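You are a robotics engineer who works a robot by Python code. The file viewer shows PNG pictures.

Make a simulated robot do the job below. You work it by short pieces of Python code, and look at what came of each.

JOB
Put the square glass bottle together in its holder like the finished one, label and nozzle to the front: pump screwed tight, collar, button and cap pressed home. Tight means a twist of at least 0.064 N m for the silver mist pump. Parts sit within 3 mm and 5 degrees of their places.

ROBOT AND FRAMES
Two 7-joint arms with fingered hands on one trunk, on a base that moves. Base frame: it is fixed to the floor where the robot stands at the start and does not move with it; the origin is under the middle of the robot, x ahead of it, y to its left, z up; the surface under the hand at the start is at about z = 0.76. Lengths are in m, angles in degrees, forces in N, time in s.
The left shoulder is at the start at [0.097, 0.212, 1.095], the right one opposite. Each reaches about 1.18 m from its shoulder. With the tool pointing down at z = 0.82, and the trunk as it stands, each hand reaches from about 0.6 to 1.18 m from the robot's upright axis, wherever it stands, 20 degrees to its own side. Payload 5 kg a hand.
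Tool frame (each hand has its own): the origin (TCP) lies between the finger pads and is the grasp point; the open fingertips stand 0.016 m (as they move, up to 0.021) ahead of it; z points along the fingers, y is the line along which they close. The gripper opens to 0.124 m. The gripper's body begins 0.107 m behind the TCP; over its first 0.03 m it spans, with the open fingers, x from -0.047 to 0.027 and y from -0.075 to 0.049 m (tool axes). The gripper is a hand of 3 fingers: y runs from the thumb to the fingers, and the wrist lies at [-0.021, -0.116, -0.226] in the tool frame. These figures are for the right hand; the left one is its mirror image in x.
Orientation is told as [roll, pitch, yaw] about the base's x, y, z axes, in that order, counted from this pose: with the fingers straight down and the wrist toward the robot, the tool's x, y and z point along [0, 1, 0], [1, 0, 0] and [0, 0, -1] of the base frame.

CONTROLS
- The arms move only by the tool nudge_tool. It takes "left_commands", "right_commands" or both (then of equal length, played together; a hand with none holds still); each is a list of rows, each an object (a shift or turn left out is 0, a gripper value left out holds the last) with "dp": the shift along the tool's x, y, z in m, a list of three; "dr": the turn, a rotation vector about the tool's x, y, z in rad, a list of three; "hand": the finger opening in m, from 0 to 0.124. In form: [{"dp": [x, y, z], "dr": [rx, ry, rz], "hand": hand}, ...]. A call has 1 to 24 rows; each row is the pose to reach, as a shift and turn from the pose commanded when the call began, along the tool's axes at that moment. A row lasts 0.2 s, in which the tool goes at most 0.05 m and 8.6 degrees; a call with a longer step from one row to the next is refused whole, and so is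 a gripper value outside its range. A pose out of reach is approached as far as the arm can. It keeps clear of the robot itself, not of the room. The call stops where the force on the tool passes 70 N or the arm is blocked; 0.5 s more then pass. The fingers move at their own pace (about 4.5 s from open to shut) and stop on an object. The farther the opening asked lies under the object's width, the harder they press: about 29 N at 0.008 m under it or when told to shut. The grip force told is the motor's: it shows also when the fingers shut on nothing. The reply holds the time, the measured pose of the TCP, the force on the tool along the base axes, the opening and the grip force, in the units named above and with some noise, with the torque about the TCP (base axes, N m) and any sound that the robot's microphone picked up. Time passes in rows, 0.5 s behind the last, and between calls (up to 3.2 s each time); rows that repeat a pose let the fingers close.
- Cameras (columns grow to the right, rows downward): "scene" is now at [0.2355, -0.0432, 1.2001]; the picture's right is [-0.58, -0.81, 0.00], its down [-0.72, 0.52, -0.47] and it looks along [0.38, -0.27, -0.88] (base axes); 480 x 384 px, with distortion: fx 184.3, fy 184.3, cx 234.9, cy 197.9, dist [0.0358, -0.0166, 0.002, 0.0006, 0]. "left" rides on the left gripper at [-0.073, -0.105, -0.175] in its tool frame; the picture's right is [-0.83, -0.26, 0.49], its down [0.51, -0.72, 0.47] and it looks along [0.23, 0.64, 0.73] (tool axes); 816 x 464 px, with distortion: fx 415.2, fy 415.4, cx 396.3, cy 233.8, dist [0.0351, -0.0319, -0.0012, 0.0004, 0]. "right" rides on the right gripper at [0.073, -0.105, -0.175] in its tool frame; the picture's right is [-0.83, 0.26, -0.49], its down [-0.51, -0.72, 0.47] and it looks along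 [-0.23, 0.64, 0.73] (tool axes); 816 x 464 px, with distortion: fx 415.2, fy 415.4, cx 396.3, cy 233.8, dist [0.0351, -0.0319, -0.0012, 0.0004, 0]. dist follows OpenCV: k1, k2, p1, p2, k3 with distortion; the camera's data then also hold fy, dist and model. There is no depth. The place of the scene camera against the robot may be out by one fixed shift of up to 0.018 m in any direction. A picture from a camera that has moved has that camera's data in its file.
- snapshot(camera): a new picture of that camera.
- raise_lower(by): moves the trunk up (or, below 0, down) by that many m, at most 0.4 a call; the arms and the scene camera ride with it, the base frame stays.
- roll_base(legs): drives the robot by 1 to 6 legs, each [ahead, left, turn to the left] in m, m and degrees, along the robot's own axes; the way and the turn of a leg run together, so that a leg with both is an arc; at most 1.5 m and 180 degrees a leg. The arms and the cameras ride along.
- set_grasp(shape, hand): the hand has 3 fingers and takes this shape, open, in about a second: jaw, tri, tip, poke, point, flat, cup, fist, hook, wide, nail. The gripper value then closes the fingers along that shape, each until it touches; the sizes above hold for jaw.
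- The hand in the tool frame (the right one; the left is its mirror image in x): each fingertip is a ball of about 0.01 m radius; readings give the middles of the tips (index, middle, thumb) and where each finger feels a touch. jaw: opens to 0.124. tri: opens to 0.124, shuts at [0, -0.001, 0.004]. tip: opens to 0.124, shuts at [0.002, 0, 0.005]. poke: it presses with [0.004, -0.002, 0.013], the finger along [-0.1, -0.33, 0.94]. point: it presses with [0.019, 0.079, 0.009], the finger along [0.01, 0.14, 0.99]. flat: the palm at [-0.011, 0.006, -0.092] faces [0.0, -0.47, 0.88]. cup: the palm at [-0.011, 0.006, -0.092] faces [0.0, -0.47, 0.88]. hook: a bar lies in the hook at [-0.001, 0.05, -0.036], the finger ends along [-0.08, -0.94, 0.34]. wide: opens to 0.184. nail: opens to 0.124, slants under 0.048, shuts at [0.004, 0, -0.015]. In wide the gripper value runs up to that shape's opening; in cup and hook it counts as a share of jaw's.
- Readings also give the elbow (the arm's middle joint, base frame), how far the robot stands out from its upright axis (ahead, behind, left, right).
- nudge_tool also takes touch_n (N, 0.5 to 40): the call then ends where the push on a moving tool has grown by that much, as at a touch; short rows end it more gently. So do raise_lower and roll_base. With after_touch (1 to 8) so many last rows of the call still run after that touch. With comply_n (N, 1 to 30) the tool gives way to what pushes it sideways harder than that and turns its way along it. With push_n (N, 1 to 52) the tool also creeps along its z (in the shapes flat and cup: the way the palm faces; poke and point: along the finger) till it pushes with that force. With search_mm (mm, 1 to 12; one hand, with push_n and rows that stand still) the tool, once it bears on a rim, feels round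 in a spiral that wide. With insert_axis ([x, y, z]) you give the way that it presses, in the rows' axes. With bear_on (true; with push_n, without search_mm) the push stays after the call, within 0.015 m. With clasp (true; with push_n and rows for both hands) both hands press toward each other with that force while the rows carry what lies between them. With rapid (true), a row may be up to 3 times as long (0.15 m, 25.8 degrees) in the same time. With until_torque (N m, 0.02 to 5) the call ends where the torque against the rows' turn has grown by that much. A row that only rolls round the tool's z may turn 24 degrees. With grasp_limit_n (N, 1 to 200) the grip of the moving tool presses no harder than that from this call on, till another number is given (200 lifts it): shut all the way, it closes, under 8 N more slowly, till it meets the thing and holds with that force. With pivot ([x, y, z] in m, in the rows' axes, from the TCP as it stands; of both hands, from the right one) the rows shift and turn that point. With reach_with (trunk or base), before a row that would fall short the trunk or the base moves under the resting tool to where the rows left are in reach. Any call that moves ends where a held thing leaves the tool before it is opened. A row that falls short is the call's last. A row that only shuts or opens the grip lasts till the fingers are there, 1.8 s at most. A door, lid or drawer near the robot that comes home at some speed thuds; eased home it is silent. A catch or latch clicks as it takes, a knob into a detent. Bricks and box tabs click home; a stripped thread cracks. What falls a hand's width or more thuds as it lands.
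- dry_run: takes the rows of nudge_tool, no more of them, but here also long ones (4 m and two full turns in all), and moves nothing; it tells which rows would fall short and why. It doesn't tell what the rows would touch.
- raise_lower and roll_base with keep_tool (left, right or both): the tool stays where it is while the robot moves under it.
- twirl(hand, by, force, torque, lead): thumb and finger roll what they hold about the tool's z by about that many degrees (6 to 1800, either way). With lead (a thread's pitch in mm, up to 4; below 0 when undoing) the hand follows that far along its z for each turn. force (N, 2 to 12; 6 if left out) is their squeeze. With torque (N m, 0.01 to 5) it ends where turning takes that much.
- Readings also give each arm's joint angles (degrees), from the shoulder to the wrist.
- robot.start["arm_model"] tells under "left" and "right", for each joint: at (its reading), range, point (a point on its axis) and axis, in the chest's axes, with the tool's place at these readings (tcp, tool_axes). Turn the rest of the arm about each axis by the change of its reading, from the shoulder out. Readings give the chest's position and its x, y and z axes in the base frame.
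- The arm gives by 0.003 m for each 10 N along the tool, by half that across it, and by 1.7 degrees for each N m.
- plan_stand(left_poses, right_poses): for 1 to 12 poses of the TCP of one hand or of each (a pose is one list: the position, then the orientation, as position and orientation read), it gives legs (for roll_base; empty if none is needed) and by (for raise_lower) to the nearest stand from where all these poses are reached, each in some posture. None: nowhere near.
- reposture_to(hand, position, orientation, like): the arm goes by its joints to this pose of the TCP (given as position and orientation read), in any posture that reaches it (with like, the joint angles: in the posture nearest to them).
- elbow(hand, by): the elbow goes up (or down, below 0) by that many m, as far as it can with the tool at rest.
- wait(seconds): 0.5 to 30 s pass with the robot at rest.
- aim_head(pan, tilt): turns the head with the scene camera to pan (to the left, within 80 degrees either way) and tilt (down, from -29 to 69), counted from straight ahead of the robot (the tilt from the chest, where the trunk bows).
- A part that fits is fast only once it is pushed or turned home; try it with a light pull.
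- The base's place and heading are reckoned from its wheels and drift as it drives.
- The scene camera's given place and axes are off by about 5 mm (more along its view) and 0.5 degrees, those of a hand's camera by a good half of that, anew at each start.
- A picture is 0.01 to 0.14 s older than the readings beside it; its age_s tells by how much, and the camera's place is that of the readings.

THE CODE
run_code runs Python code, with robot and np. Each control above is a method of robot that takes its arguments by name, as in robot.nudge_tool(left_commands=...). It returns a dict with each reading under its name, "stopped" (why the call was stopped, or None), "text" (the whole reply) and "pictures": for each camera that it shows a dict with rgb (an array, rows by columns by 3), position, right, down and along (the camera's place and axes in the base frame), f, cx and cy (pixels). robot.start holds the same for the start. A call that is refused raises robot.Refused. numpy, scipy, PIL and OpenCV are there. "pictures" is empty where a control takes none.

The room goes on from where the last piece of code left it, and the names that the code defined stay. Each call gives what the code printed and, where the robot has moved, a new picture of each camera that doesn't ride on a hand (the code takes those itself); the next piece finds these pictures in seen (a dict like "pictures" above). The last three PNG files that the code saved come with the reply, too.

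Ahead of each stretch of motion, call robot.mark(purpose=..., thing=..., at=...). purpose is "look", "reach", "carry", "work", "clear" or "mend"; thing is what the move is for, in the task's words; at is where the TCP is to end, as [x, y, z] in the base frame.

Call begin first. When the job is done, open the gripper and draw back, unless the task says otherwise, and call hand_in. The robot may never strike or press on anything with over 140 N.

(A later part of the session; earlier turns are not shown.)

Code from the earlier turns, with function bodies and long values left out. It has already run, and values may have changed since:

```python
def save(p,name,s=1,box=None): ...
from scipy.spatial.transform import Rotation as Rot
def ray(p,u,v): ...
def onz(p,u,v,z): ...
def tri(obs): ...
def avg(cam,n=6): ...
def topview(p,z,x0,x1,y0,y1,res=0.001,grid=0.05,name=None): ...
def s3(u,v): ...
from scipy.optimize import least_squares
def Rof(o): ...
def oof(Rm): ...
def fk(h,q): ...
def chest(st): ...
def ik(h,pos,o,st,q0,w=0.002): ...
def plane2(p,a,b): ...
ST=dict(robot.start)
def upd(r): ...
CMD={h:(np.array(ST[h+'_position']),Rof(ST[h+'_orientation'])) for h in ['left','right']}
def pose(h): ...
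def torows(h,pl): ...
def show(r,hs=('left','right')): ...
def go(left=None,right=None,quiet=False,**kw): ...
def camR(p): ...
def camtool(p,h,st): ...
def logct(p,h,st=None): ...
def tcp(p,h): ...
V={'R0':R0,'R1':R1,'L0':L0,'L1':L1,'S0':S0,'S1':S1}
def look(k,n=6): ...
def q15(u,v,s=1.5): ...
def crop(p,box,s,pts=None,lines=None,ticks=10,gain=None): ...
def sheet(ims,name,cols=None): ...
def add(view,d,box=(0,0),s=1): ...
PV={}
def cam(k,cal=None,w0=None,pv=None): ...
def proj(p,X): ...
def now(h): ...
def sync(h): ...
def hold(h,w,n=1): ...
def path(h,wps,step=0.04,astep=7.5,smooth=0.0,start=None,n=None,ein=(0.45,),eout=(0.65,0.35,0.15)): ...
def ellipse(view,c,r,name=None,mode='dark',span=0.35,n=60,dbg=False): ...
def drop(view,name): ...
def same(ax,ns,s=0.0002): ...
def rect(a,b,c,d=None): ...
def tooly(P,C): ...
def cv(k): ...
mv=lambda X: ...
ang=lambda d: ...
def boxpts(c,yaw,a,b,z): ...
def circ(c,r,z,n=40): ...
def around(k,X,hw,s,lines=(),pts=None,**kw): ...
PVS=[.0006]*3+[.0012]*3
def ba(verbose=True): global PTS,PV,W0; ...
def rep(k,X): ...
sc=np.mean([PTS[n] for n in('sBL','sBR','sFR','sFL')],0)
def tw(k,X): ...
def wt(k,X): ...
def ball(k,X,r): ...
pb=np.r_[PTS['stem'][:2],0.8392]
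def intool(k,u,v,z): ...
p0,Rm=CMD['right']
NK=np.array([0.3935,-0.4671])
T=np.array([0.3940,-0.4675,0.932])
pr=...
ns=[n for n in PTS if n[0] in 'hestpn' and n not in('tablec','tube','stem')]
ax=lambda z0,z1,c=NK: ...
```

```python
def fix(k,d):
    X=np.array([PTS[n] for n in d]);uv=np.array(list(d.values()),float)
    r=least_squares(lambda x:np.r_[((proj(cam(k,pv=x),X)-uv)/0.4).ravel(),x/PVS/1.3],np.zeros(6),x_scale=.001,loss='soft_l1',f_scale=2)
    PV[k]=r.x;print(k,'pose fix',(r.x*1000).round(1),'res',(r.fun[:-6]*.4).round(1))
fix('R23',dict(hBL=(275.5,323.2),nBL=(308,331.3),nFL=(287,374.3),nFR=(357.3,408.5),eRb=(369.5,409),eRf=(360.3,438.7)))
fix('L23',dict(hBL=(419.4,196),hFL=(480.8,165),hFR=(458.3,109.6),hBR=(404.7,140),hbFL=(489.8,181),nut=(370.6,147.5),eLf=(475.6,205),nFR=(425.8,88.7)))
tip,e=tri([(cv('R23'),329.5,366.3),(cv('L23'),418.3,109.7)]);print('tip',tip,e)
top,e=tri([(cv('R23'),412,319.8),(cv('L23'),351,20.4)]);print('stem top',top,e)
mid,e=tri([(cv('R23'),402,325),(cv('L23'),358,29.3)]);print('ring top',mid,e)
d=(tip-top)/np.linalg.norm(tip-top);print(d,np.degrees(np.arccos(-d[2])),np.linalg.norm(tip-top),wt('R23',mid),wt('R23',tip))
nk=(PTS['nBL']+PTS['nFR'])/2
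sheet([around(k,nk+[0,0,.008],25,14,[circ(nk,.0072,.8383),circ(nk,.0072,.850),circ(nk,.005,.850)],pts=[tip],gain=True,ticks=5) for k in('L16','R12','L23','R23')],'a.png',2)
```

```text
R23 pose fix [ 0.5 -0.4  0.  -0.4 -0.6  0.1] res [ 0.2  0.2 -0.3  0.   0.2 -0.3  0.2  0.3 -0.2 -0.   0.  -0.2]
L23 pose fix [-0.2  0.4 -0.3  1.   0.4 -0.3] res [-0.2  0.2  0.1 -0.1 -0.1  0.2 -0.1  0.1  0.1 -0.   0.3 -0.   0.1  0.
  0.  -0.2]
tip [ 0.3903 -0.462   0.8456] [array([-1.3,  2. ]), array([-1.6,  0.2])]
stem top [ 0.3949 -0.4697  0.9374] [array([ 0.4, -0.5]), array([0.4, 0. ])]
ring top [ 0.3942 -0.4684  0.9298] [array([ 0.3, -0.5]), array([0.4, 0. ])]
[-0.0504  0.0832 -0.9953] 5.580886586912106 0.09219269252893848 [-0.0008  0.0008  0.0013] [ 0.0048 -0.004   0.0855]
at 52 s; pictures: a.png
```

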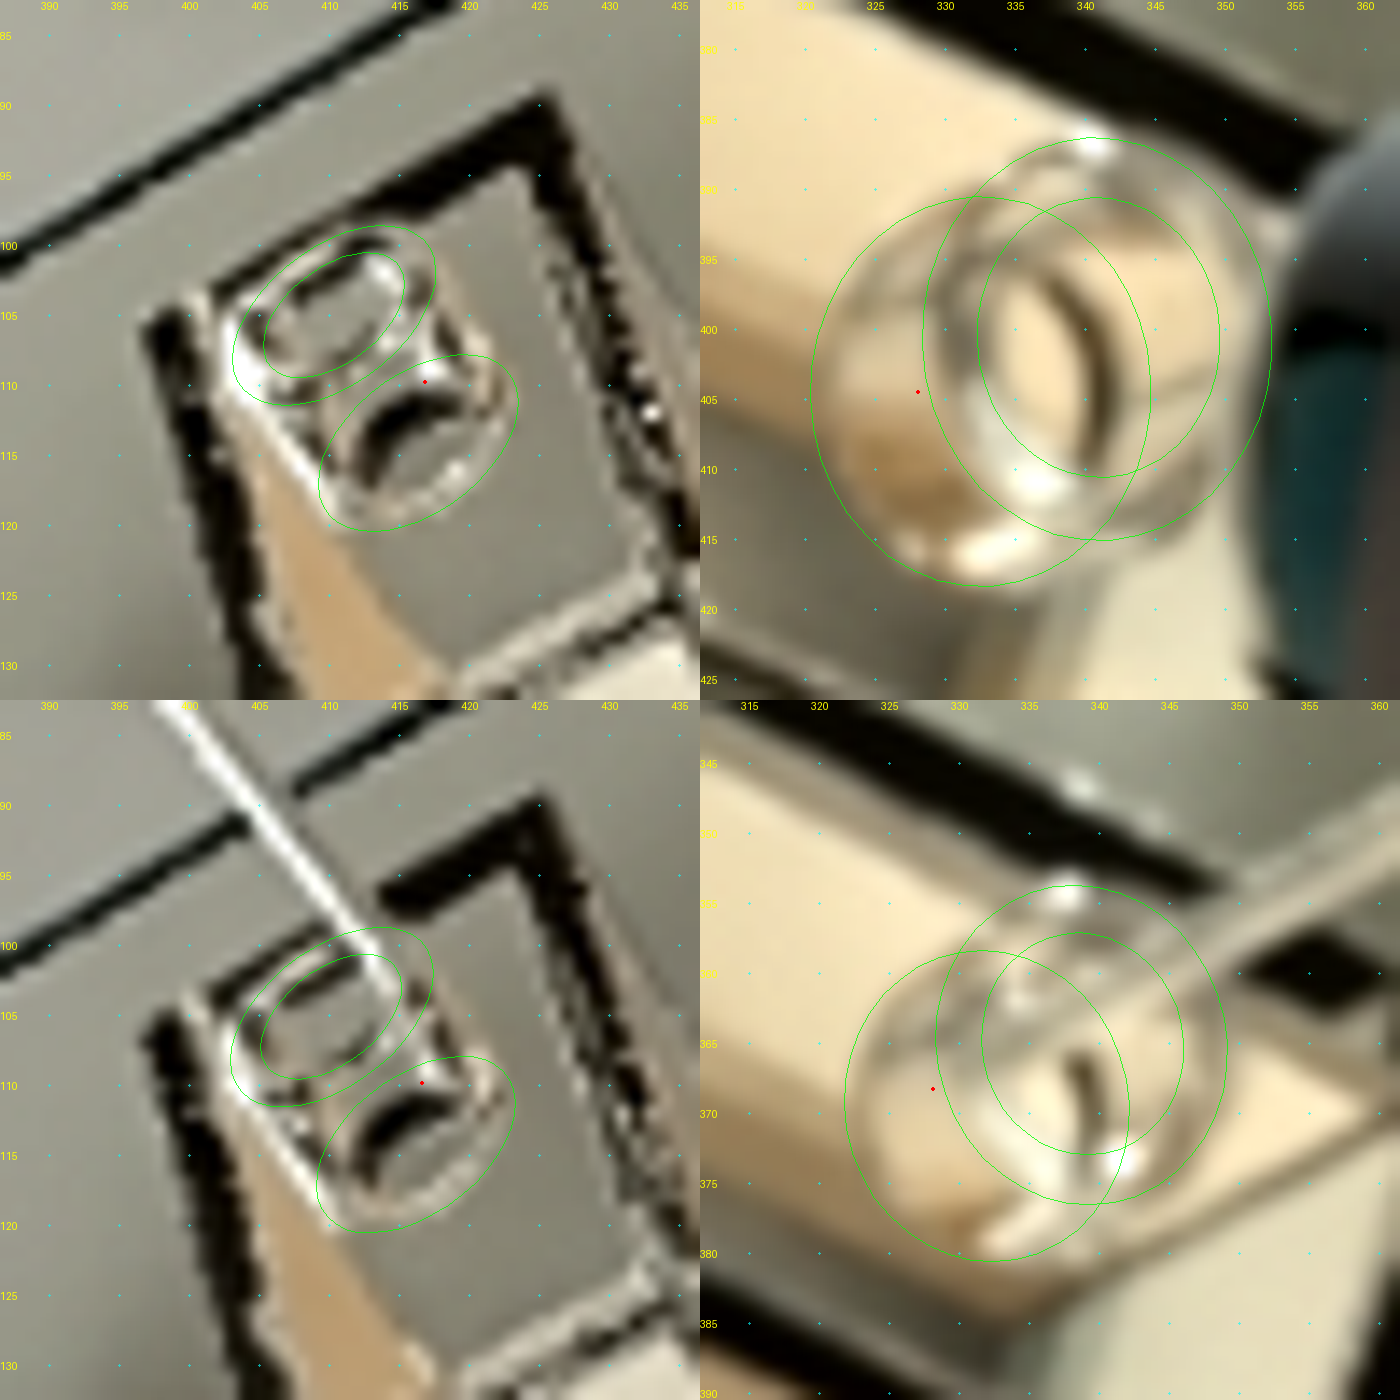

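```python
from scipy.ndimage import map_coordinates,gaussian_filter
def ridge(k,a,b,n=12,w=3.5,ref=None):
    im=V[k]['rgb'].astype(float).mean(2)
    if ref: im=abs(V[k]['rgb'].astype(float)-V[ref]['rgb']).mean(2)
    a=np.array(a,float);b=np.array(b,float);t=(b-a)/np.linalg.norm(b-a);nn=np.array([-t[1],t[0]]);s=np.linspace(-w,w,29);out=[]
    for f in np.linspace(0,1,n):
        q=a+(b-a)*f+s[:,None]*nn;pr=np.mean([map_coordinates(im,[(q+t*j)[:,1],(q+t*j)[:,0]],order=1) for j in(-1,0,1)],0)
        pr=np.clip(pr-pr.min()-.3*np.ptp(pr),0,None);out.append((q*pr[:,None]).sum(0)/pr.sum())
    return np.array(out)
lp=ridge('L23',(378,57),(410,97));print(lp.round(1).tolist())
def axis2(k1,p1,k2,p2,zs):
    N=[];O=[]
    for k,p in((k1,p1),(k2,p2)):
        D=np.array([ray(cv(k),*q)[1] for q in p]);N.append(np.linalg.svd(D)[2][-1]);O.append(cv(k)['position'])
    return np.array([np.linalg.solve([N[0],N[1],[0,0,1]],[N[0]@O[0],N[1]@O[1],z]) for z in zs])
A=axis2('L23',lp,'R23',[(412,319.8),(372,342.2),(351,354.2),(345,357.6),(332,365)],[.9374,.93,.9,.8545]);print(A)
print(proj(cv('L23'),A),proj(cv('R23'),A))
sheet([crop(V['R23'],(320,305,420,385),10,lines=[proj(cv('R23'),ax(.85,.938,nk[:2]))],pts=proj(cv('R23'),A),gain=True),crop(V['L23'],(335,10,435,120),8,lines=[proj(cv('L23'),ax(.85,.938,nk[:2]))],pts=proj(cv('L23'),A))],'a.png')
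```

```text
[[378.1, 56.9], [380.8, 60.7], [384.0, 64.2], [386.8, 67.9], [389.7, 71.5], [392.6, 75.1], [395.5, 78.8], [398.5, 82.4], [401.3, 86.1], [404.4, 89.5], [407.1, 93.3], [410.1, 96.9]]
[[ 0.3966 -0.4715  0.9374]
 [ 0.3959 -0.4705  0.93  ]
 [ 0.3928 -0.4661  0.9   ]
 [ 0.3882 -0.4594  0.8545]]
[[349.0833  20.8084]
 [355.8643  29.2724]
 [381.3792  61.1158]
 [414.917  102.9094]] [[415.9516 317.5165]
 [406.458  322.8682]
 [371.8377 342.4127]
 [328.7626 366.7813]]
at 52 s; pictures: a.png
```

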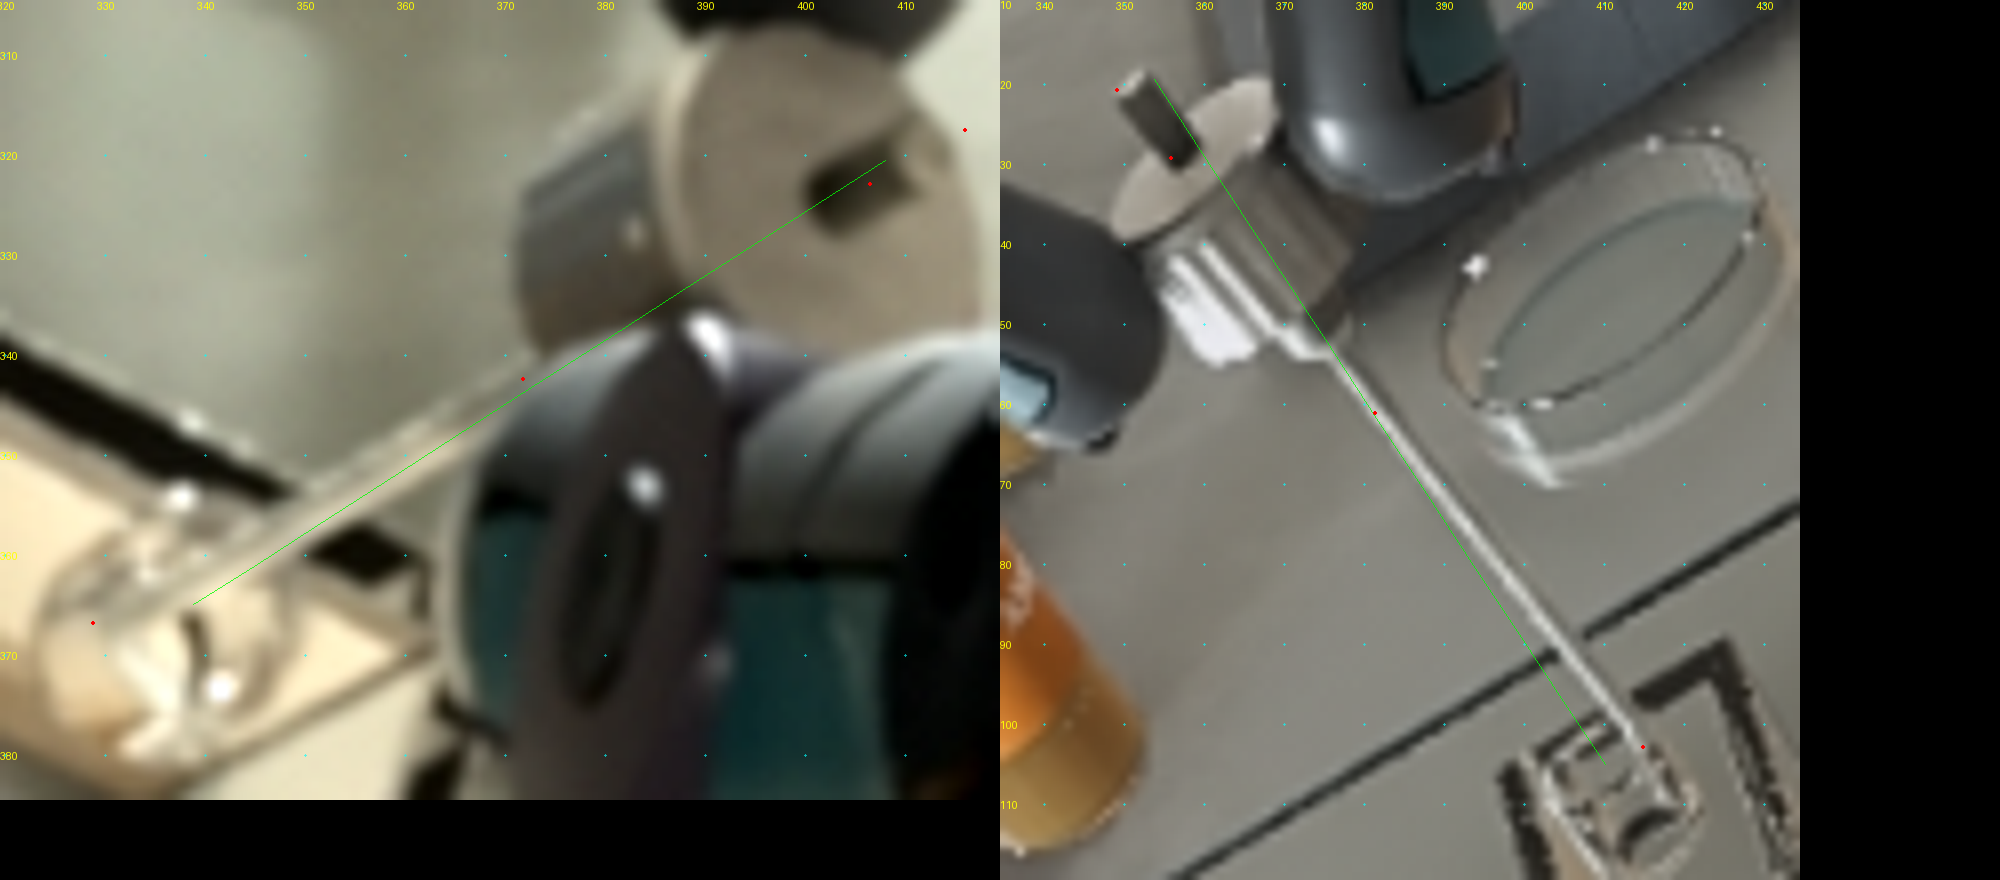

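```python
NK=np.array([0.3933,-0.4673])
tip=np.array([0.3882,-0.4595,0.855]);d=(tip-top)/np.linalg.norm(tip-top)
Q=Rot.align_vectors([[0,0,-1]],[d])[0].as_matrix()
p0,Rm=CMD['right'];t23=tw('R23',[0,0,0]);print(t23)
p1=p0+(np.r_[NK,mid[2]-0.001]+Q@(t23-mid)-t23)
print(p1,oof(Q@Rm))
r=go(right=path('right',[(p1,Q@Rm)],n=5,ein=(0.6,),eout=(0.6,0.2)))
look(24)
def track(k,ref,names,hw=7):
    """carry the pose fix from view ref to a near view k by matching patches round known points"""
    from scipy.ndimage import map_coordinates
    PV[k]=PV[ref].copy();c0,c1=cv(ref),cv(k);g0=V[ref]['rgb'].astype(float).mean(2);g1=V[k]['rgb'].astype(float).mean(2);out={}
    yy,xx=np.mgrid[-hw:hw+1,-hw:hw+1];off=np.stack([xx.ravel(),yy.ravel()],1).astype(float)
    for n in names:
        X=PTS[n];u0=proj(c0,X)[0];u1=proj(c1,X)[0]
        if min(*u0,*u1)<hw+3 or max(u0[0],u1[0])>g0.shape[1]-hw-4 or max(u0[1],u1[1])>g0.shape[0]-hw-4: continue
        E=np.array([[.002,0,0],[0,.002,0]]);J0=(proj(c0,X+E)-u0).T;J1=(proj(c1,X+E)-u1).T
        q0=u0+off@(J0@np.linalg.inv(J1)).T;t=map_coordinates(g0,[q0[:,1],q0[:,0]],order=1);t=(t-t.mean())/t.std()
        def res(s):
            q=u1+s+off;w=map_coordinates(g1,[q[:,1],q[:,0]],order=1);return (w-w.mean())/(w.std()+1e-6)-t
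        s0=min(([a,b] for a in range(-4,5) for b in range(-4,5)),key=lambda s:(res(np.array(s,float))**2).sum())
        rr=least_squares(res,np.array(s0,float)+.01,diff_step=None,x_scale=1.);ncc=1-(rr.fun**2).mean()/2
        if ncc>0.95: out[n]=u1+rr.x
    print(list(out),end=' ')
    if len(out)>=2: fix(k,out)
HN=['hBL','hFL','hFR','hBR','hbFL','eLb','eLf','eRb','eRf','nut','pBR','pBL','red','tLb','tLf','sBL']
track('R24','R23',HN);track('L24','L23',HN)
sheet([crop(V['R24'],(320,300,430,390),8,lines=[proj(cv('R24'),ax(.85,.938,NK))],gain=True),crop(V['L24'],(335,10,435,120),8,lines=[proj(cv('L24'),ax(.85,.938,NK))])],'a.png')
```

```text
[ 0.3935 -0.4675  0.9311]
[ 0.393  -0.4663  0.9308] [-6.3395 -5.4449 -6.5663]
t 53.3 stopped: None
   right_position: [0.3936, -0.4659, 0.93]
   right_orientation: [-6.6, -5.4, -6.6]
   right_force: [-0.2, -0.4, 0.3]
   right_moment: [-0.01, -0.01, 0.01]
   right_width: 0.0189
   right_grip_force: 3.7
   right_shape: tip
   right_fingertips: [[0.0025, 0.0175, 0.0049], [-0.0132, -0.0029, -0.0664], [0.0013, -0.0196, 0.0034]]
   right_touch: [[0.0017, 0.0102, 0.005], -, [-0.0004, -0.0101, 0.0037]]
   right_joint angles: [-23.8, 92.7, 66.8, 138.4, 56.9, -76.4, 59.2]
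   right_elbow: [-0.0459, -0.7664, 1.1102]
   right joints allow a turn about the tool's z of: [100.0, -230.0]
   robot x, y, heading: [-0.2004, -0.0735, -0.1]
   chest position: [-0.1158, -0.0781, 1.1074]
right tcp [ 0.3934 -0.4658  0.93  ] [-6.54 -5.39 -6.59] cmd [ 0.393  -0.4663  0.9308] [-6.34 -5.44 -6.57]
left tcp [ 0.4493 -0.26    0.8964] [ -0.15  -0.02 -89.91] cmd [ 0.45  -0.262  0.895] [  0.   0. -90.]
['hBL', 'hFL', 'hbFL', 'eLb', 'eLf', 'eRf', 'pBR', 'pBL', 'red', 'tLb', 'tLf', 'sBL'] R24 pose fix [-0.3 -0.1  0.3  0.7 -1.  -2.6] res [-0.3  0.1  0.   0.4 -0.9 -0.  -0.1 -0.3  0.3  0.2  0.1 -0.3  0.1  0.2
  0.4 -0.2  0.1 -0.2  0.  -0.3 -0.4  0.1  0.4  0.2]
['hBL', 'hFL', 'hFR', 'hbFL', 'eLb', 'eLf', 'eRb', 'eRf', 'nut', 'pBR', 'pBL', 'red', 'tLb', 'tLf', 'sBL'] L24 pose fix [-0.2  0.4 -0.3  0.9  0.2 -0.3] res [-0.1  0.   0.  -0.  -0.1  0.   0.1  0.1  0.   0.  -0.  -0.1  0.2 -0.1
  0.   0.  -0.   0.1  0.  -0.1  0.   0.  -0.1  0.   0.  -0.   0.  -0.
  0.  -0. ]
at 53 s; pictures: scene, a.png
```

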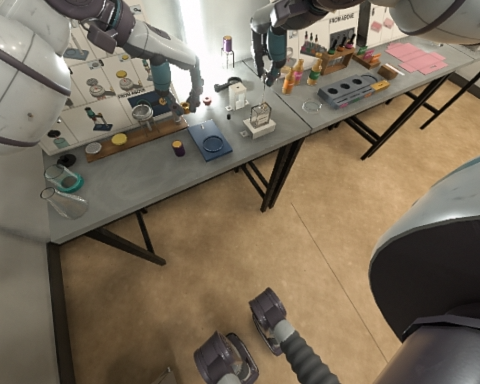

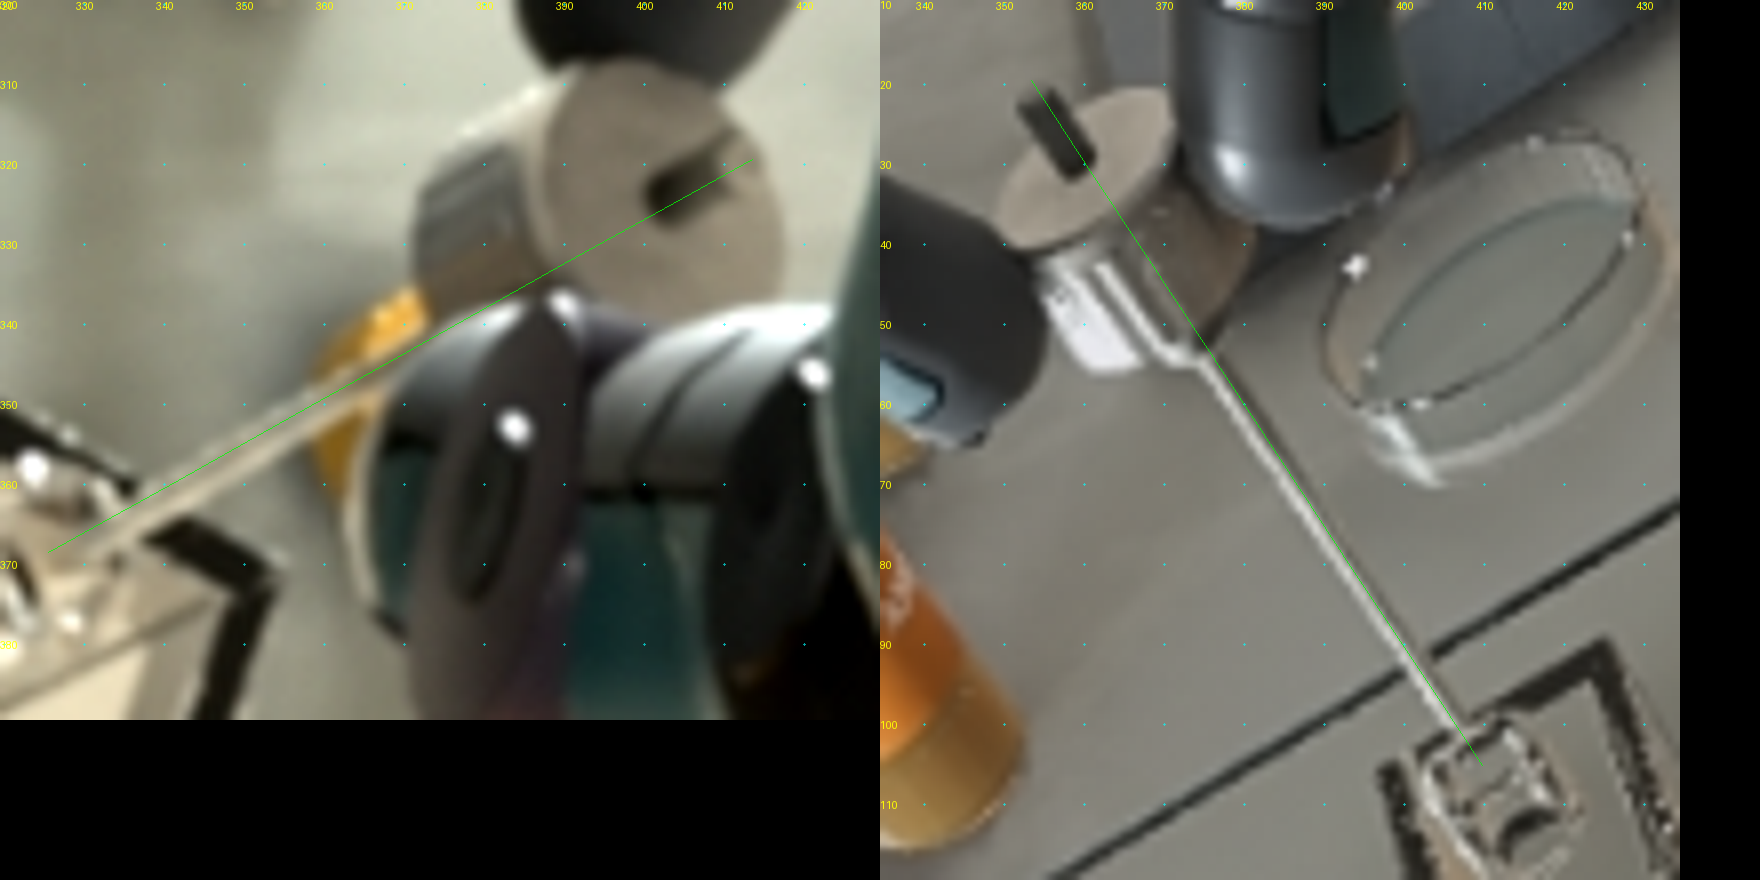

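```python
tip,e=tri([(cv('R24'),329.7,367.7),(cv('L24'),408,102)]);print('tip',tip,e)
mid,e=tri([(cv('R24'),402,324.7),(cv('L24'),360.2,30.5)]);print('ring top',mid,e)
p0,Rm=CMD['right']
r=go(right=path('right',[(p0+[0,0.0005,-0.012],[-5.7,-5.4,-6.57]),(np.array([0.3928,-0.4666,0.877]),[-5.2,-5.2,-6.57])],step=0.008,ein=(0.4,0.6),eout=(0.6,0.3,0.12)))
look(25)
track('R25','R24',HN);track('L25','L24',['hBL','hFL','hFR','hbFL','eLb','eLf','nut'])
sheet([crop(V['R25'],(330,295,430,385),9,lines=[proj(cv('R25'),ax(.85,.884,NK)),proj(cv('R25'),circ(NK,.0102,.875))],gain=True),crop(V['L25'],(365,60,445,135),11,lines=[proj(cv('L25'),ax(.85,.884,NK)),proj(cv('L25'),circ(NK,.0102,.875))])],'a.png')
```

```text
tip [ 0.3932 -0.4684  0.8531] [array([-0.2,  0.2]), array([-0.2, -0. ])]
ring top [ 0.3936 -0.4669  0.929 ] [array([-0.1,  0.2]), array([-0.1, -0. ])]
t 55.5 stopped: None
   right_position: [0.3945, -0.4686, 0.8766]
   right_orientation: [-5.4, -5.5, -6.7]
   right_force: [-0.3, 0.4, 0.6]
   right_moment: [0.02, 0.02, -0.01]
   right_width: 0.0189
   right_grip_force: 3.6
   right_shape: tip
   right_fingertips: [[0.0025, 0.0175, 0.0049], [-0.0132, -0.0029, -0.0664], [0.0013, -0.0196, 0.0034]]
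   right_touch: [[0.0026, 0.0103, 0.0044], -, [-0.0005, -0.0097, 0.0025]]
   right_joint angles: [-27.0, 91.7, 61.6, 138.6, 49.9, -71.2, 62.4]
   right_elbow: [-0.0542, -0.7669, 1.1037]
   right joints allow a turn about the tool's z of: [100.0, -230.0]
   robot x, y, heading: [-0.2005, -0.0735, -0.1]
   chest position: [-0.116, -0.0782, 1.1074]
right tcp [ 0.3937 -0.4676  0.876 ] [-5.54 -5.49 -6.66] cmd [ 0.3928 -0.4666  0.877 ] [-5.2  -5.2  -6.57]
left tcp [ 0.4492 -0.2601  0.8965] [ -0.14  -0.02 -89.91] cmd [ 0.45  -0.262  0.895] [  0.   0. -90.]
['hBL', 'hFL', 'hbFL', 'eLb', 'eLf', 'eRf', 'red', 'tLb', 'tLf', 'sBL'] R25 pose fix [-0.6  0.6  0.2  1.   0.  -2.2] res [ 0.1 -0.1 -0.1  0.1 -0.2 -0.3  0.2  0.1 -0.2 -0.1 -0.   0.3  0.3  0.1
 -0.4 -0.3  0.1  0.3  0.3 -0.1]
['hBL', 'hFL', 'hFR', 'hbFL', 'eLb', 'eLf', 'nut'] L25 pose fix [-0.2  0.3 -0.4  0.9  0.3 -0.2] res [ 0.   0.   0.   0.   0.1  0.1 -0.  -0.1  0.  -0.  -0.  -0.   0.   0.1]
at 56 s; pictures: scene, a.png
```

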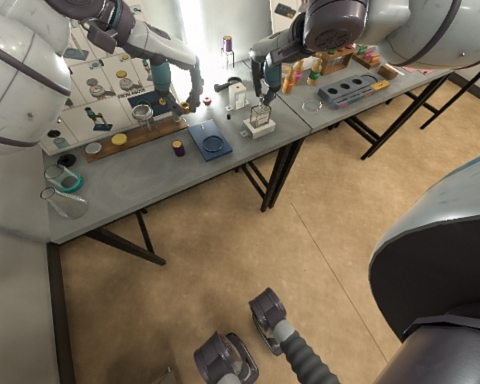

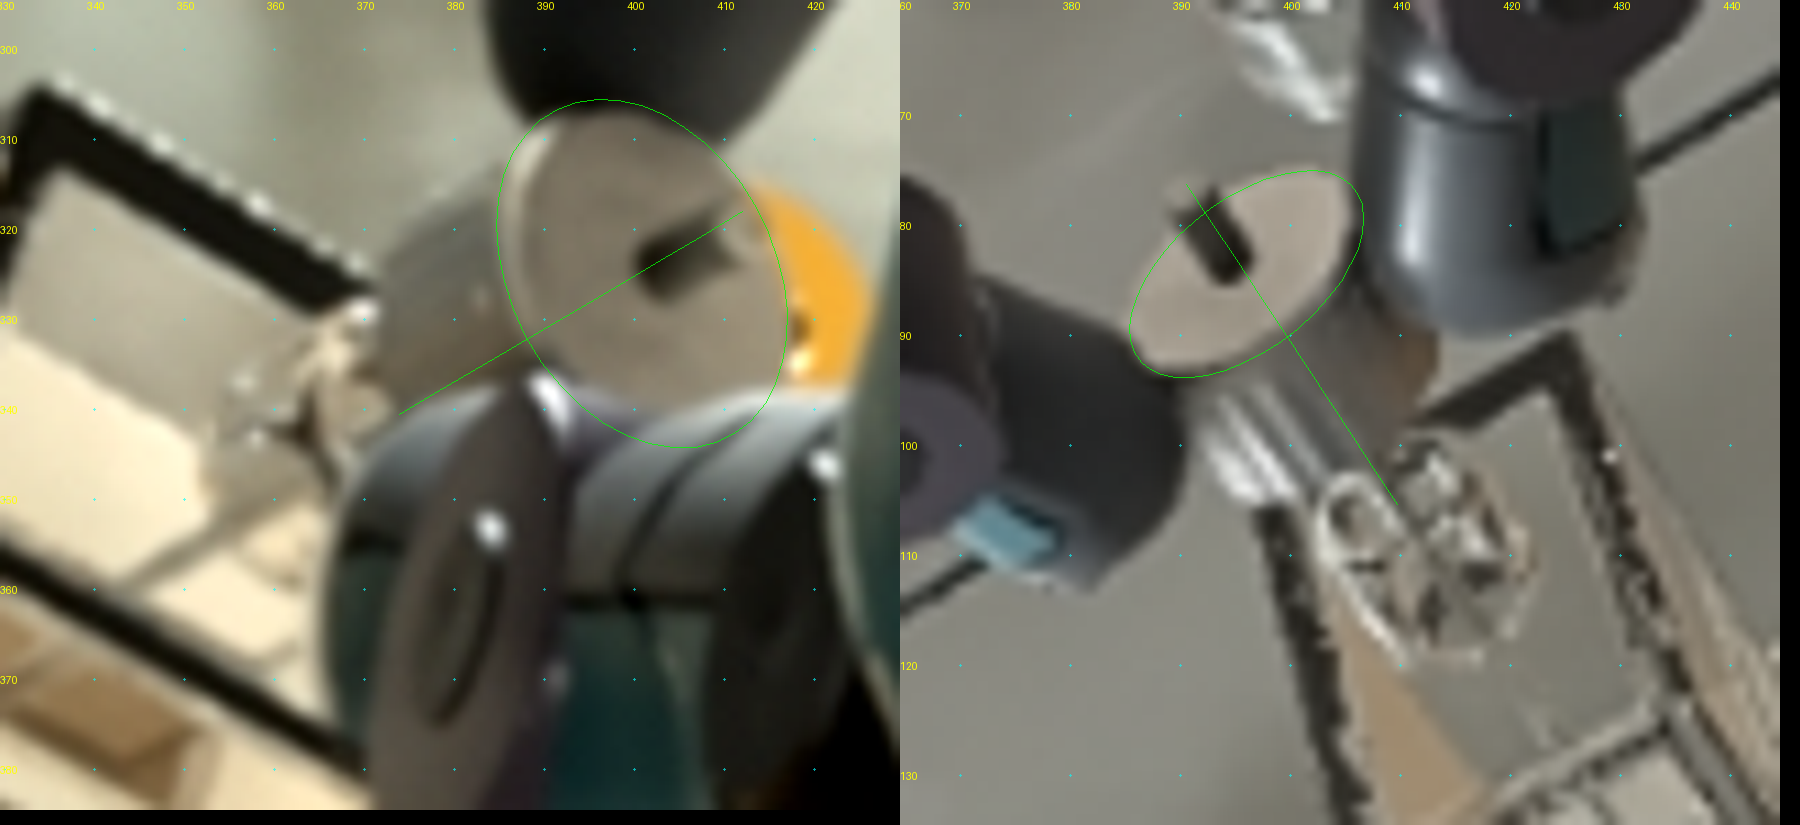

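```python
p0,Rm=CMD['right']
zs=[0.875,0.8725,0.870,0.8675,0.8655,0.864]+list(np.arange(0.863,0.8525,-0.0008))
r=go(right=[(np.array([0.3927,-0.4664,z]),Rm,None) for z in zs],touch_n=1.8)
look(26)
LN=['hBL','hFL','hFR','hbFL','eLb','eLf','nut']
track('R26','R25',HN);track('L26','L25',LN)
def pumpview(k,z):
    sheet([crop(V['R%d'%k],(330,285,440,385),8,lines=[proj(cv('R%d'%k),ax(z,z+.008,NK)),proj(cv('R%d'%k),circ(NK,.0102,z))],gain=True),crop(V['L%d'%k],(375,75,455,150),11,lines=[proj(cv('L%d'%k),ax(z,z+.008,NK)),proj(cv('L%d'%k),circ(NK,.0102,z))])],'a.png')
z=tw('R26',[0,0,0])[2]-0.001;print(z);pumpview(26,z)
```

```text
t 59.0 stopped: stopped in row 15 (right hand): the force on the tool changed by as much as was asked; the commanded pose now lies on the row's line, as far along as the tool got
   right_position: [0.3928, -0.4655, 0.8583]
   right_orientation: [-5.3, -5.0, -6.8]
   right_force: [0.1, 0.8, 0.5]
   right_moment: [-0.03, 0.0, 0.02]
   right_width: 0.0157
   right_grip_force: 4.7
   right_shape: tip
   right_fingertips: [[0.0016, 0.0178, 0.0051], [-0.0126, -0.0042, -0.0664], [0.0015, -0.0191, 0.0038]]
   right_touch: [[0.0009, 0.0103, 0.0049], -, [0.0009, -0.0094, 0.0043]]
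   right_joint angles: [-28.1, 91.9, 59.9, 138.4, 47.9, -69.8, 63.7]
   right_elbow: [-0.0518, -0.7672, 1.1032]
   right joints allow a turn about the tool's z of: [100.0, -230.0]
   robot x, y, heading: [-0.2005, -0.0735, -0.1]
   chest position: [-0.116, -0.0781, 1.1074]
   stopped in row 15 (right hand): the force on the tool changed by as much as was asked; the commanded pose now lies on the row's line, as far along as the tool got
right tcp [ 0.3927 -0.4663  0.858 ] [-5.18 -4.94 -6.61] cmd [ 0.3928 -0.4655  0.8583] [-5.3 -5.  -6.8]
left tcp [ 0.4492 -0.2601  0.8964] [ -0.14  -0.02 -89.91] cmd [ 0.45  -0.262  0.895] [  0.   0. -90.]
['hBL', 'hFL', 'hFR', 'hbFL', 'eLb', 'eLf', 'eRf', 'pBR', 'pBL', 'red', 'tLb', 'tLf', 'sBL'] R26 pose fix [-0.3  0.4  0.1  0.2 -0.9 -2.6] res [-0.2  0.1 -0.2  0.  -0.1 -0.1 -0.1  0.2  0.  -0.1 -0.1  0.1  0.1  0.1
 -0.  -0.1  0.6  0.1  0.2  0.   0.1 -0.3 -0.2  0.   0.  -0.3]
['hBL', 'hFL', 'hFR', 'hbFL', 'eLb', 'eLf', 'nut'] L26 pose fix [-0.2  0.3 -0.3  0.8  0.3 -0.3] res [ 0.  -0.  -0.  -0.   0.  -0.   0.   0.1  0.  -0.   0.   0.1  0.  -0. ]
0.8571950999109039
at 59 s; pictures: scene, a.png
```

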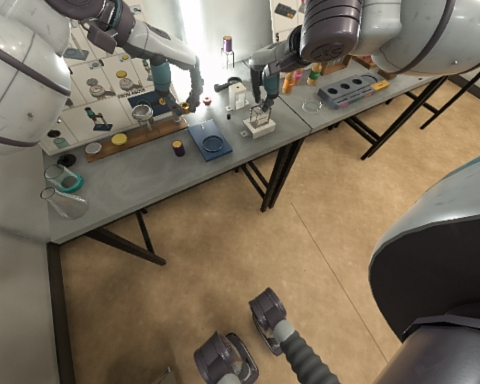

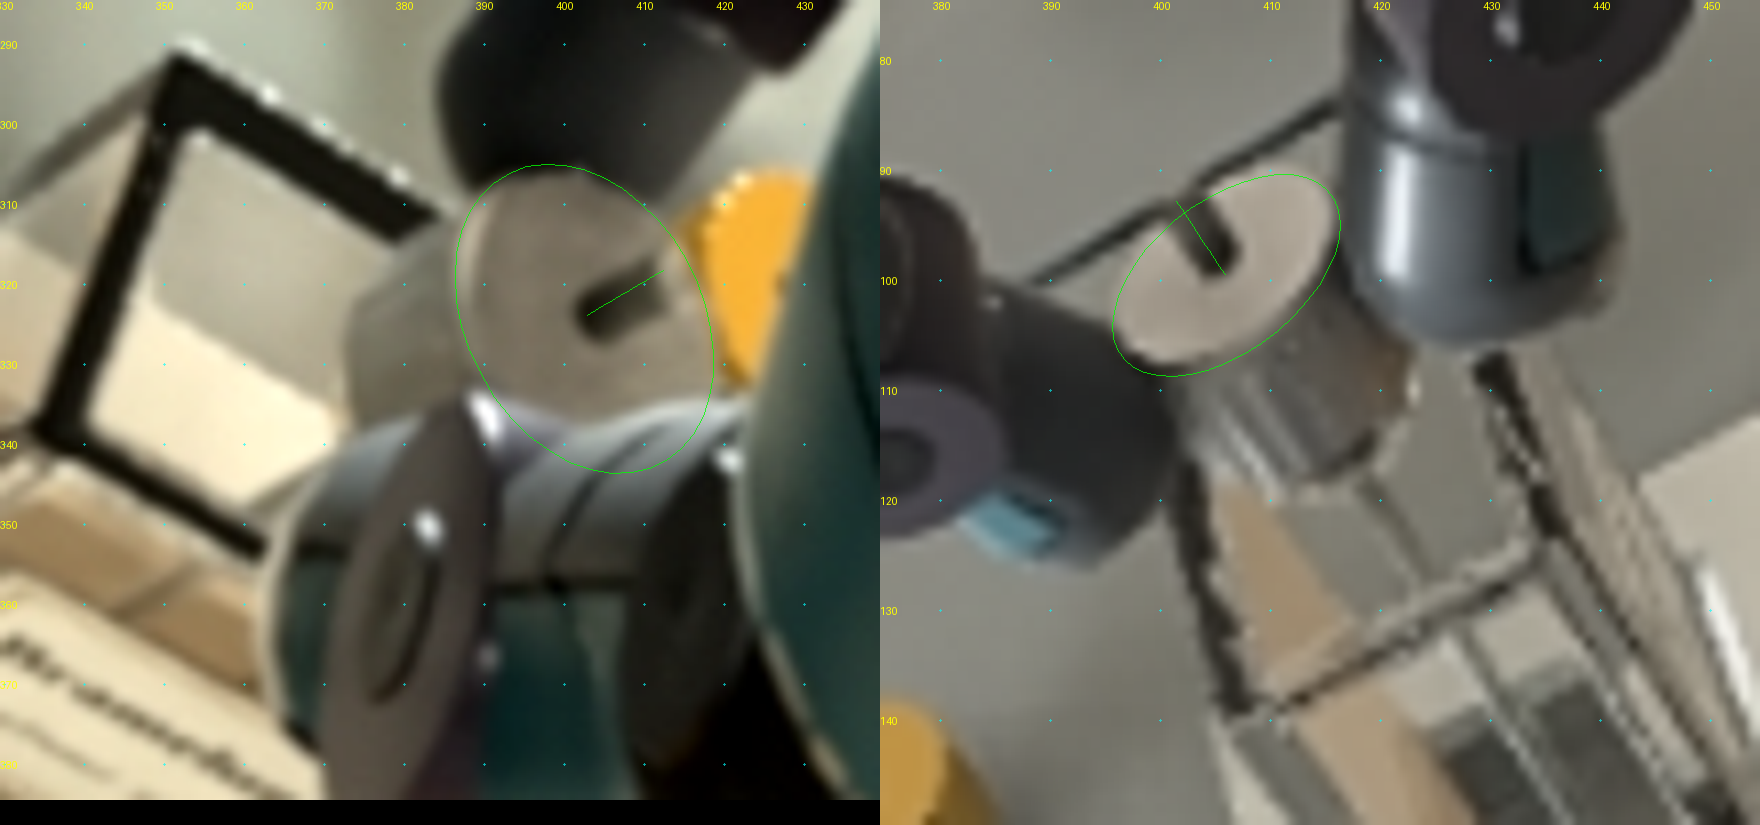

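```python
sync('right');p0,Rm=CMD['right']
mid,e=tri([(cv('R26'),403.3,324.3),(cv('L26'),405.6,98.5)]);print('ring top',mid,e,wt('R26',mid))
R1_=Rof([0,0,-6.6]);c=rep('R26',np.r_[NK,mid[2]]);print(c)
p1=c-R1_@[0.001,0.0,0.0]+[0,0,-0.0012]
robot.mark(purpose='work',thing='silver mist pump',at=[p1[0],p1[1],0.853])
r=go(right=hold('right',0.027)+path('right',[(p1,R1_,0.027)],n=4,ein=(0.7,),eout=(0.6,0.2)))
look(27)
track('R27','R26',HN);track('L27','L26',LN);pumpview(27,0.858);print(wt('R27',np.r_[NK,0.858]))
```

```text
ring top [ 0.3929 -0.4672  0.858 ] [array([ 0.4, -0.3]), array([0.3, 0.1])] [-0.001   0.0008  0.0004]
[ 0.3938 -0.4675  0.8578]
t 61.3 stopped: None
   right_position: [0.3944, -0.469, 0.8574]
   right_orientation: [-0.3, -0.3, -6.5]
   right_force: [-0.5, -0.8, -0.1]
   right_moment: [0.02, 0.02, 0.01]
   right_width: 0.0255
   right_grip_force: 0.0
   right_shape: tip
   right_fingertips: [[0.0011, 0.0232, 0.0056], [-0.0118, -0.0037, -0.0568], [-0.0003, -0.0243, 0.0041]]
   right_joint angles: [-26.9, 91.1, 60.4, 134.9, 57.2, -66.9, 59.4]
   right_elbow: [-0.0563, -0.766, 1.0997]
   right joints allow a turn about the tool's z of: [110.0, -230.0]
   robot x, y, heading: [-0.2004, -0.0735, -0.1]
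   chest position: [-0.1158, -0.0781, 1.1074]
right tcp [ 0.3934 -0.4696  0.8569] [-0.28 -0.26 -6.5 ] cmd [ 0.3937 -0.4685  0.8566] [ 0.   0.  -6.6]
left tcp [ 0.4493 -0.2601  0.8964] [ -0.15  -0.02 -89.91] cmd [ 0.45  -0.262  0.895] [  0.   0. -90.]
['hBL', 'hFL', 'hFR', 'hbFL', 'eLb', 'eLf', 'eRf', 'pBR', 'pBL', 'red', 'tLb', 'tLf'] R27 pose fix [ 0.2  1.   0.2  0.7 -0.5  0. ] res [ 0.  -0.1  0.1 -0.3 -0.3  0.1  0.5  0.2 -0.1 -0.1 -0.2 -0.3 -0.1  0.3
 -0.2 -0.1 -0.2  0.2 -0.  -0.1  0.2  0.3  0.2 -0.3]
['hBL', 'hFL', 'hFR', 'hbFL', 'eLb', 'eLf', 'nut'] L27 pose fix [-0.2  0.4 -0.3  0.9  0.2 -0.3] res [-0.  -0.1  0.  -0.  -0.1  0.   0.2  0.2 -0.   0.1  0.  -0.1  0.  -0. ]
[ 0.0011 -0.0004 -0.0009]
at 61 s; pictures: scene, a.png
```

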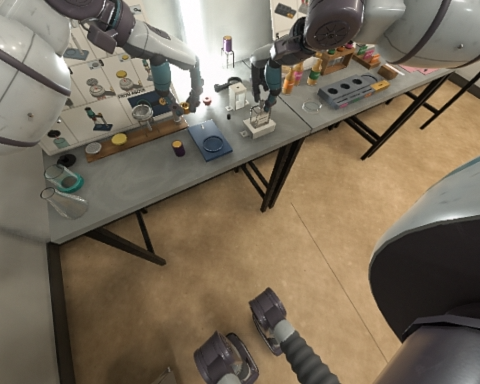

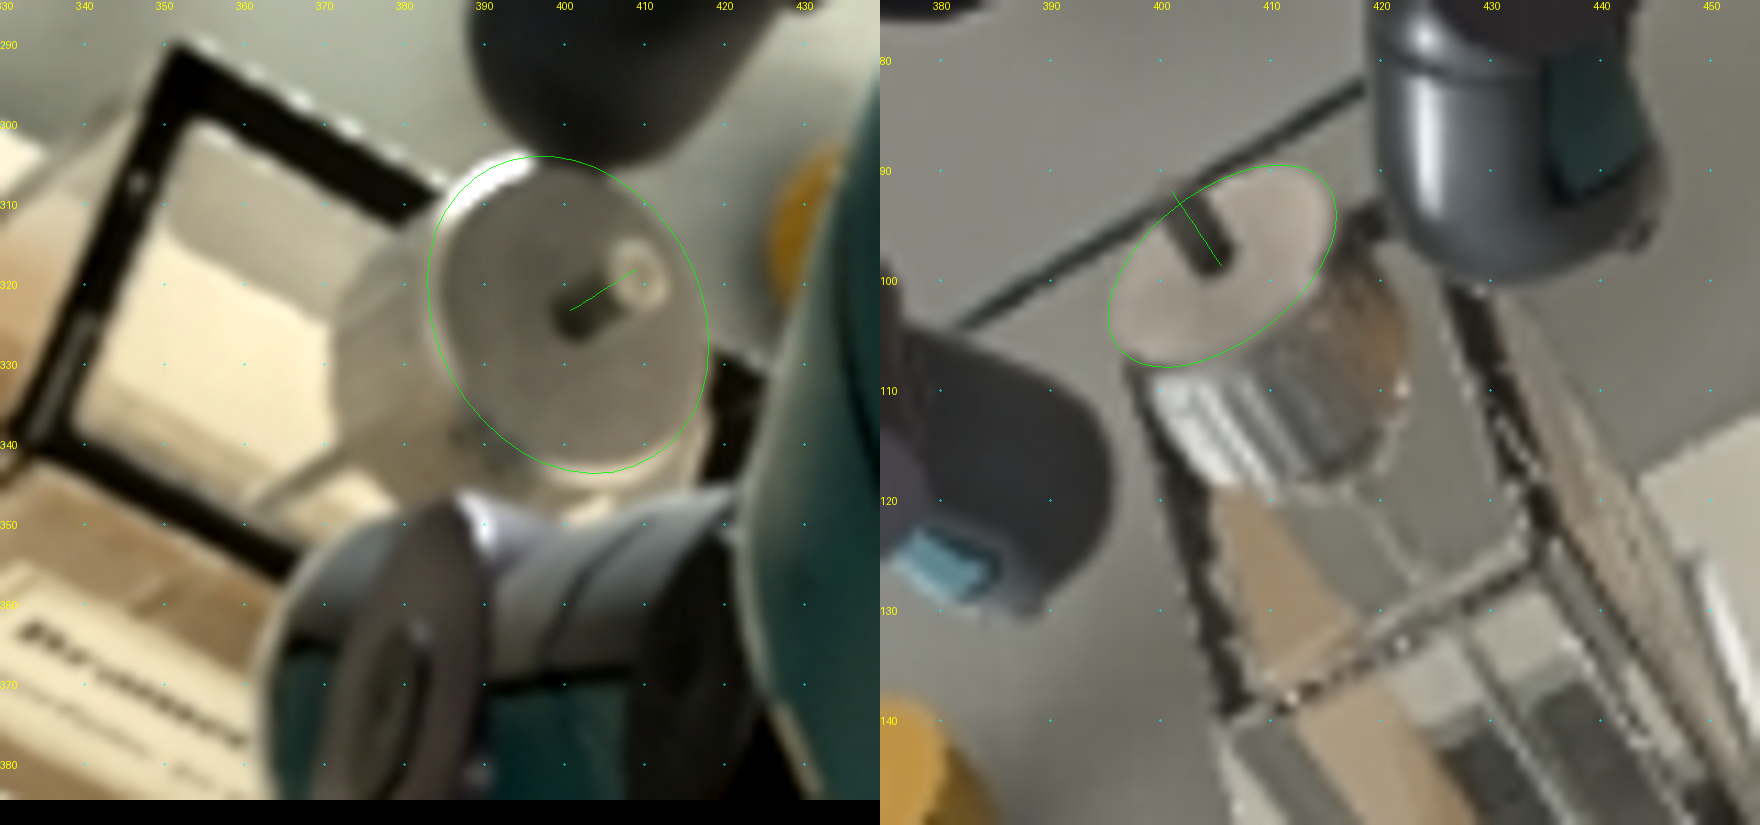

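```python
r=upd(robot.twirl(hand='right',by=360,force=6,torque=0.085,lead=2.0));show(r,('right',))
look(28)
track('R28','R27',HN);track('L28','L27',LN);pumpview(28,0.858);print(wt('R28',np.r_[NK,0.858]))
```

```text
t 84.1 stopped: None
   right_position: [0.3951, -0.4694, 0.8569]
   right_orientation: [-0.3, -0.3, -6.5]
   right_force: [-0.3, -1.4, 0.0]
   right_mean force: [0.12, -0.07, 0.04]
   right_moment: [0.0, -0.02, -0.02]
   right_width: 0.017
   right_grip_force: 0.1
   right_shape: tip
   right_fingertips: [[0.0101, 0.0179, 0.0049], [-0.0119, -0.0038, -0.0609], [-0.0094, -0.0204, 0.0035]]
   right_joint angles: [-26.9, 91.1, 60.2, 134.9, 57.0, -66.8, 59.4]
   right_elbow: [-0.0563, -0.766, 1.0997]
   robot x, y, heading: [-0.2004, -0.0735, -0.1]
   chest position: [-0.1159, -0.0781, 1.1074]
   fingers rolled: 364.0
   strokes: 10
right tcp [ 0.395  -0.4692  0.857 ] [-0.29 -0.31 -6.48] cmd [ 0.3937 -0.4685  0.8566] [ 0.   0.  -6.6]
left tcp [ 0.4493 -0.2601  0.8964] [ -0.15  -0.02 -89.91] cmd [ 0.45  -0.262  0.895] [  0.   0. -90.]
['hBL', 'hFL', 'hFR', 'hbFL', 'eLb', 'eLf', 'eRb', 'eRf', 'pBR', 'pBL', 'red', 'tLb', 'tLf', 'sBL'] R28 pose fix [-1.   0.4 -0.7  1.5  0.9 -0.8] res [-0.   0.1  0.2 -0.1  0.1 -0.1 -0.  -0.2  0.2  0.   0.   0.1 -7.4  3.2
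  0.  -0.1  0.1 -0.  -0.2  0.1  0.  -0.   0.  -0.   0.  -0.2  0.2 -0.2]
['hBL', 'hFL', 'hFR', 'hbFL', 'eLb', 'eLf', 'nut'] L28 pose fix [-0.2  0.3 -0.3  0.7  0.4 -0.2] res [ 0.   0.1  0.   0.1  0.1  0.  -0.1 -0.3  0.   0.  -0.   0.1  0.   0. ]
[ 0.0012 -0.0006 -0.0019]
at 84 s; pictures: scene, a.png
```

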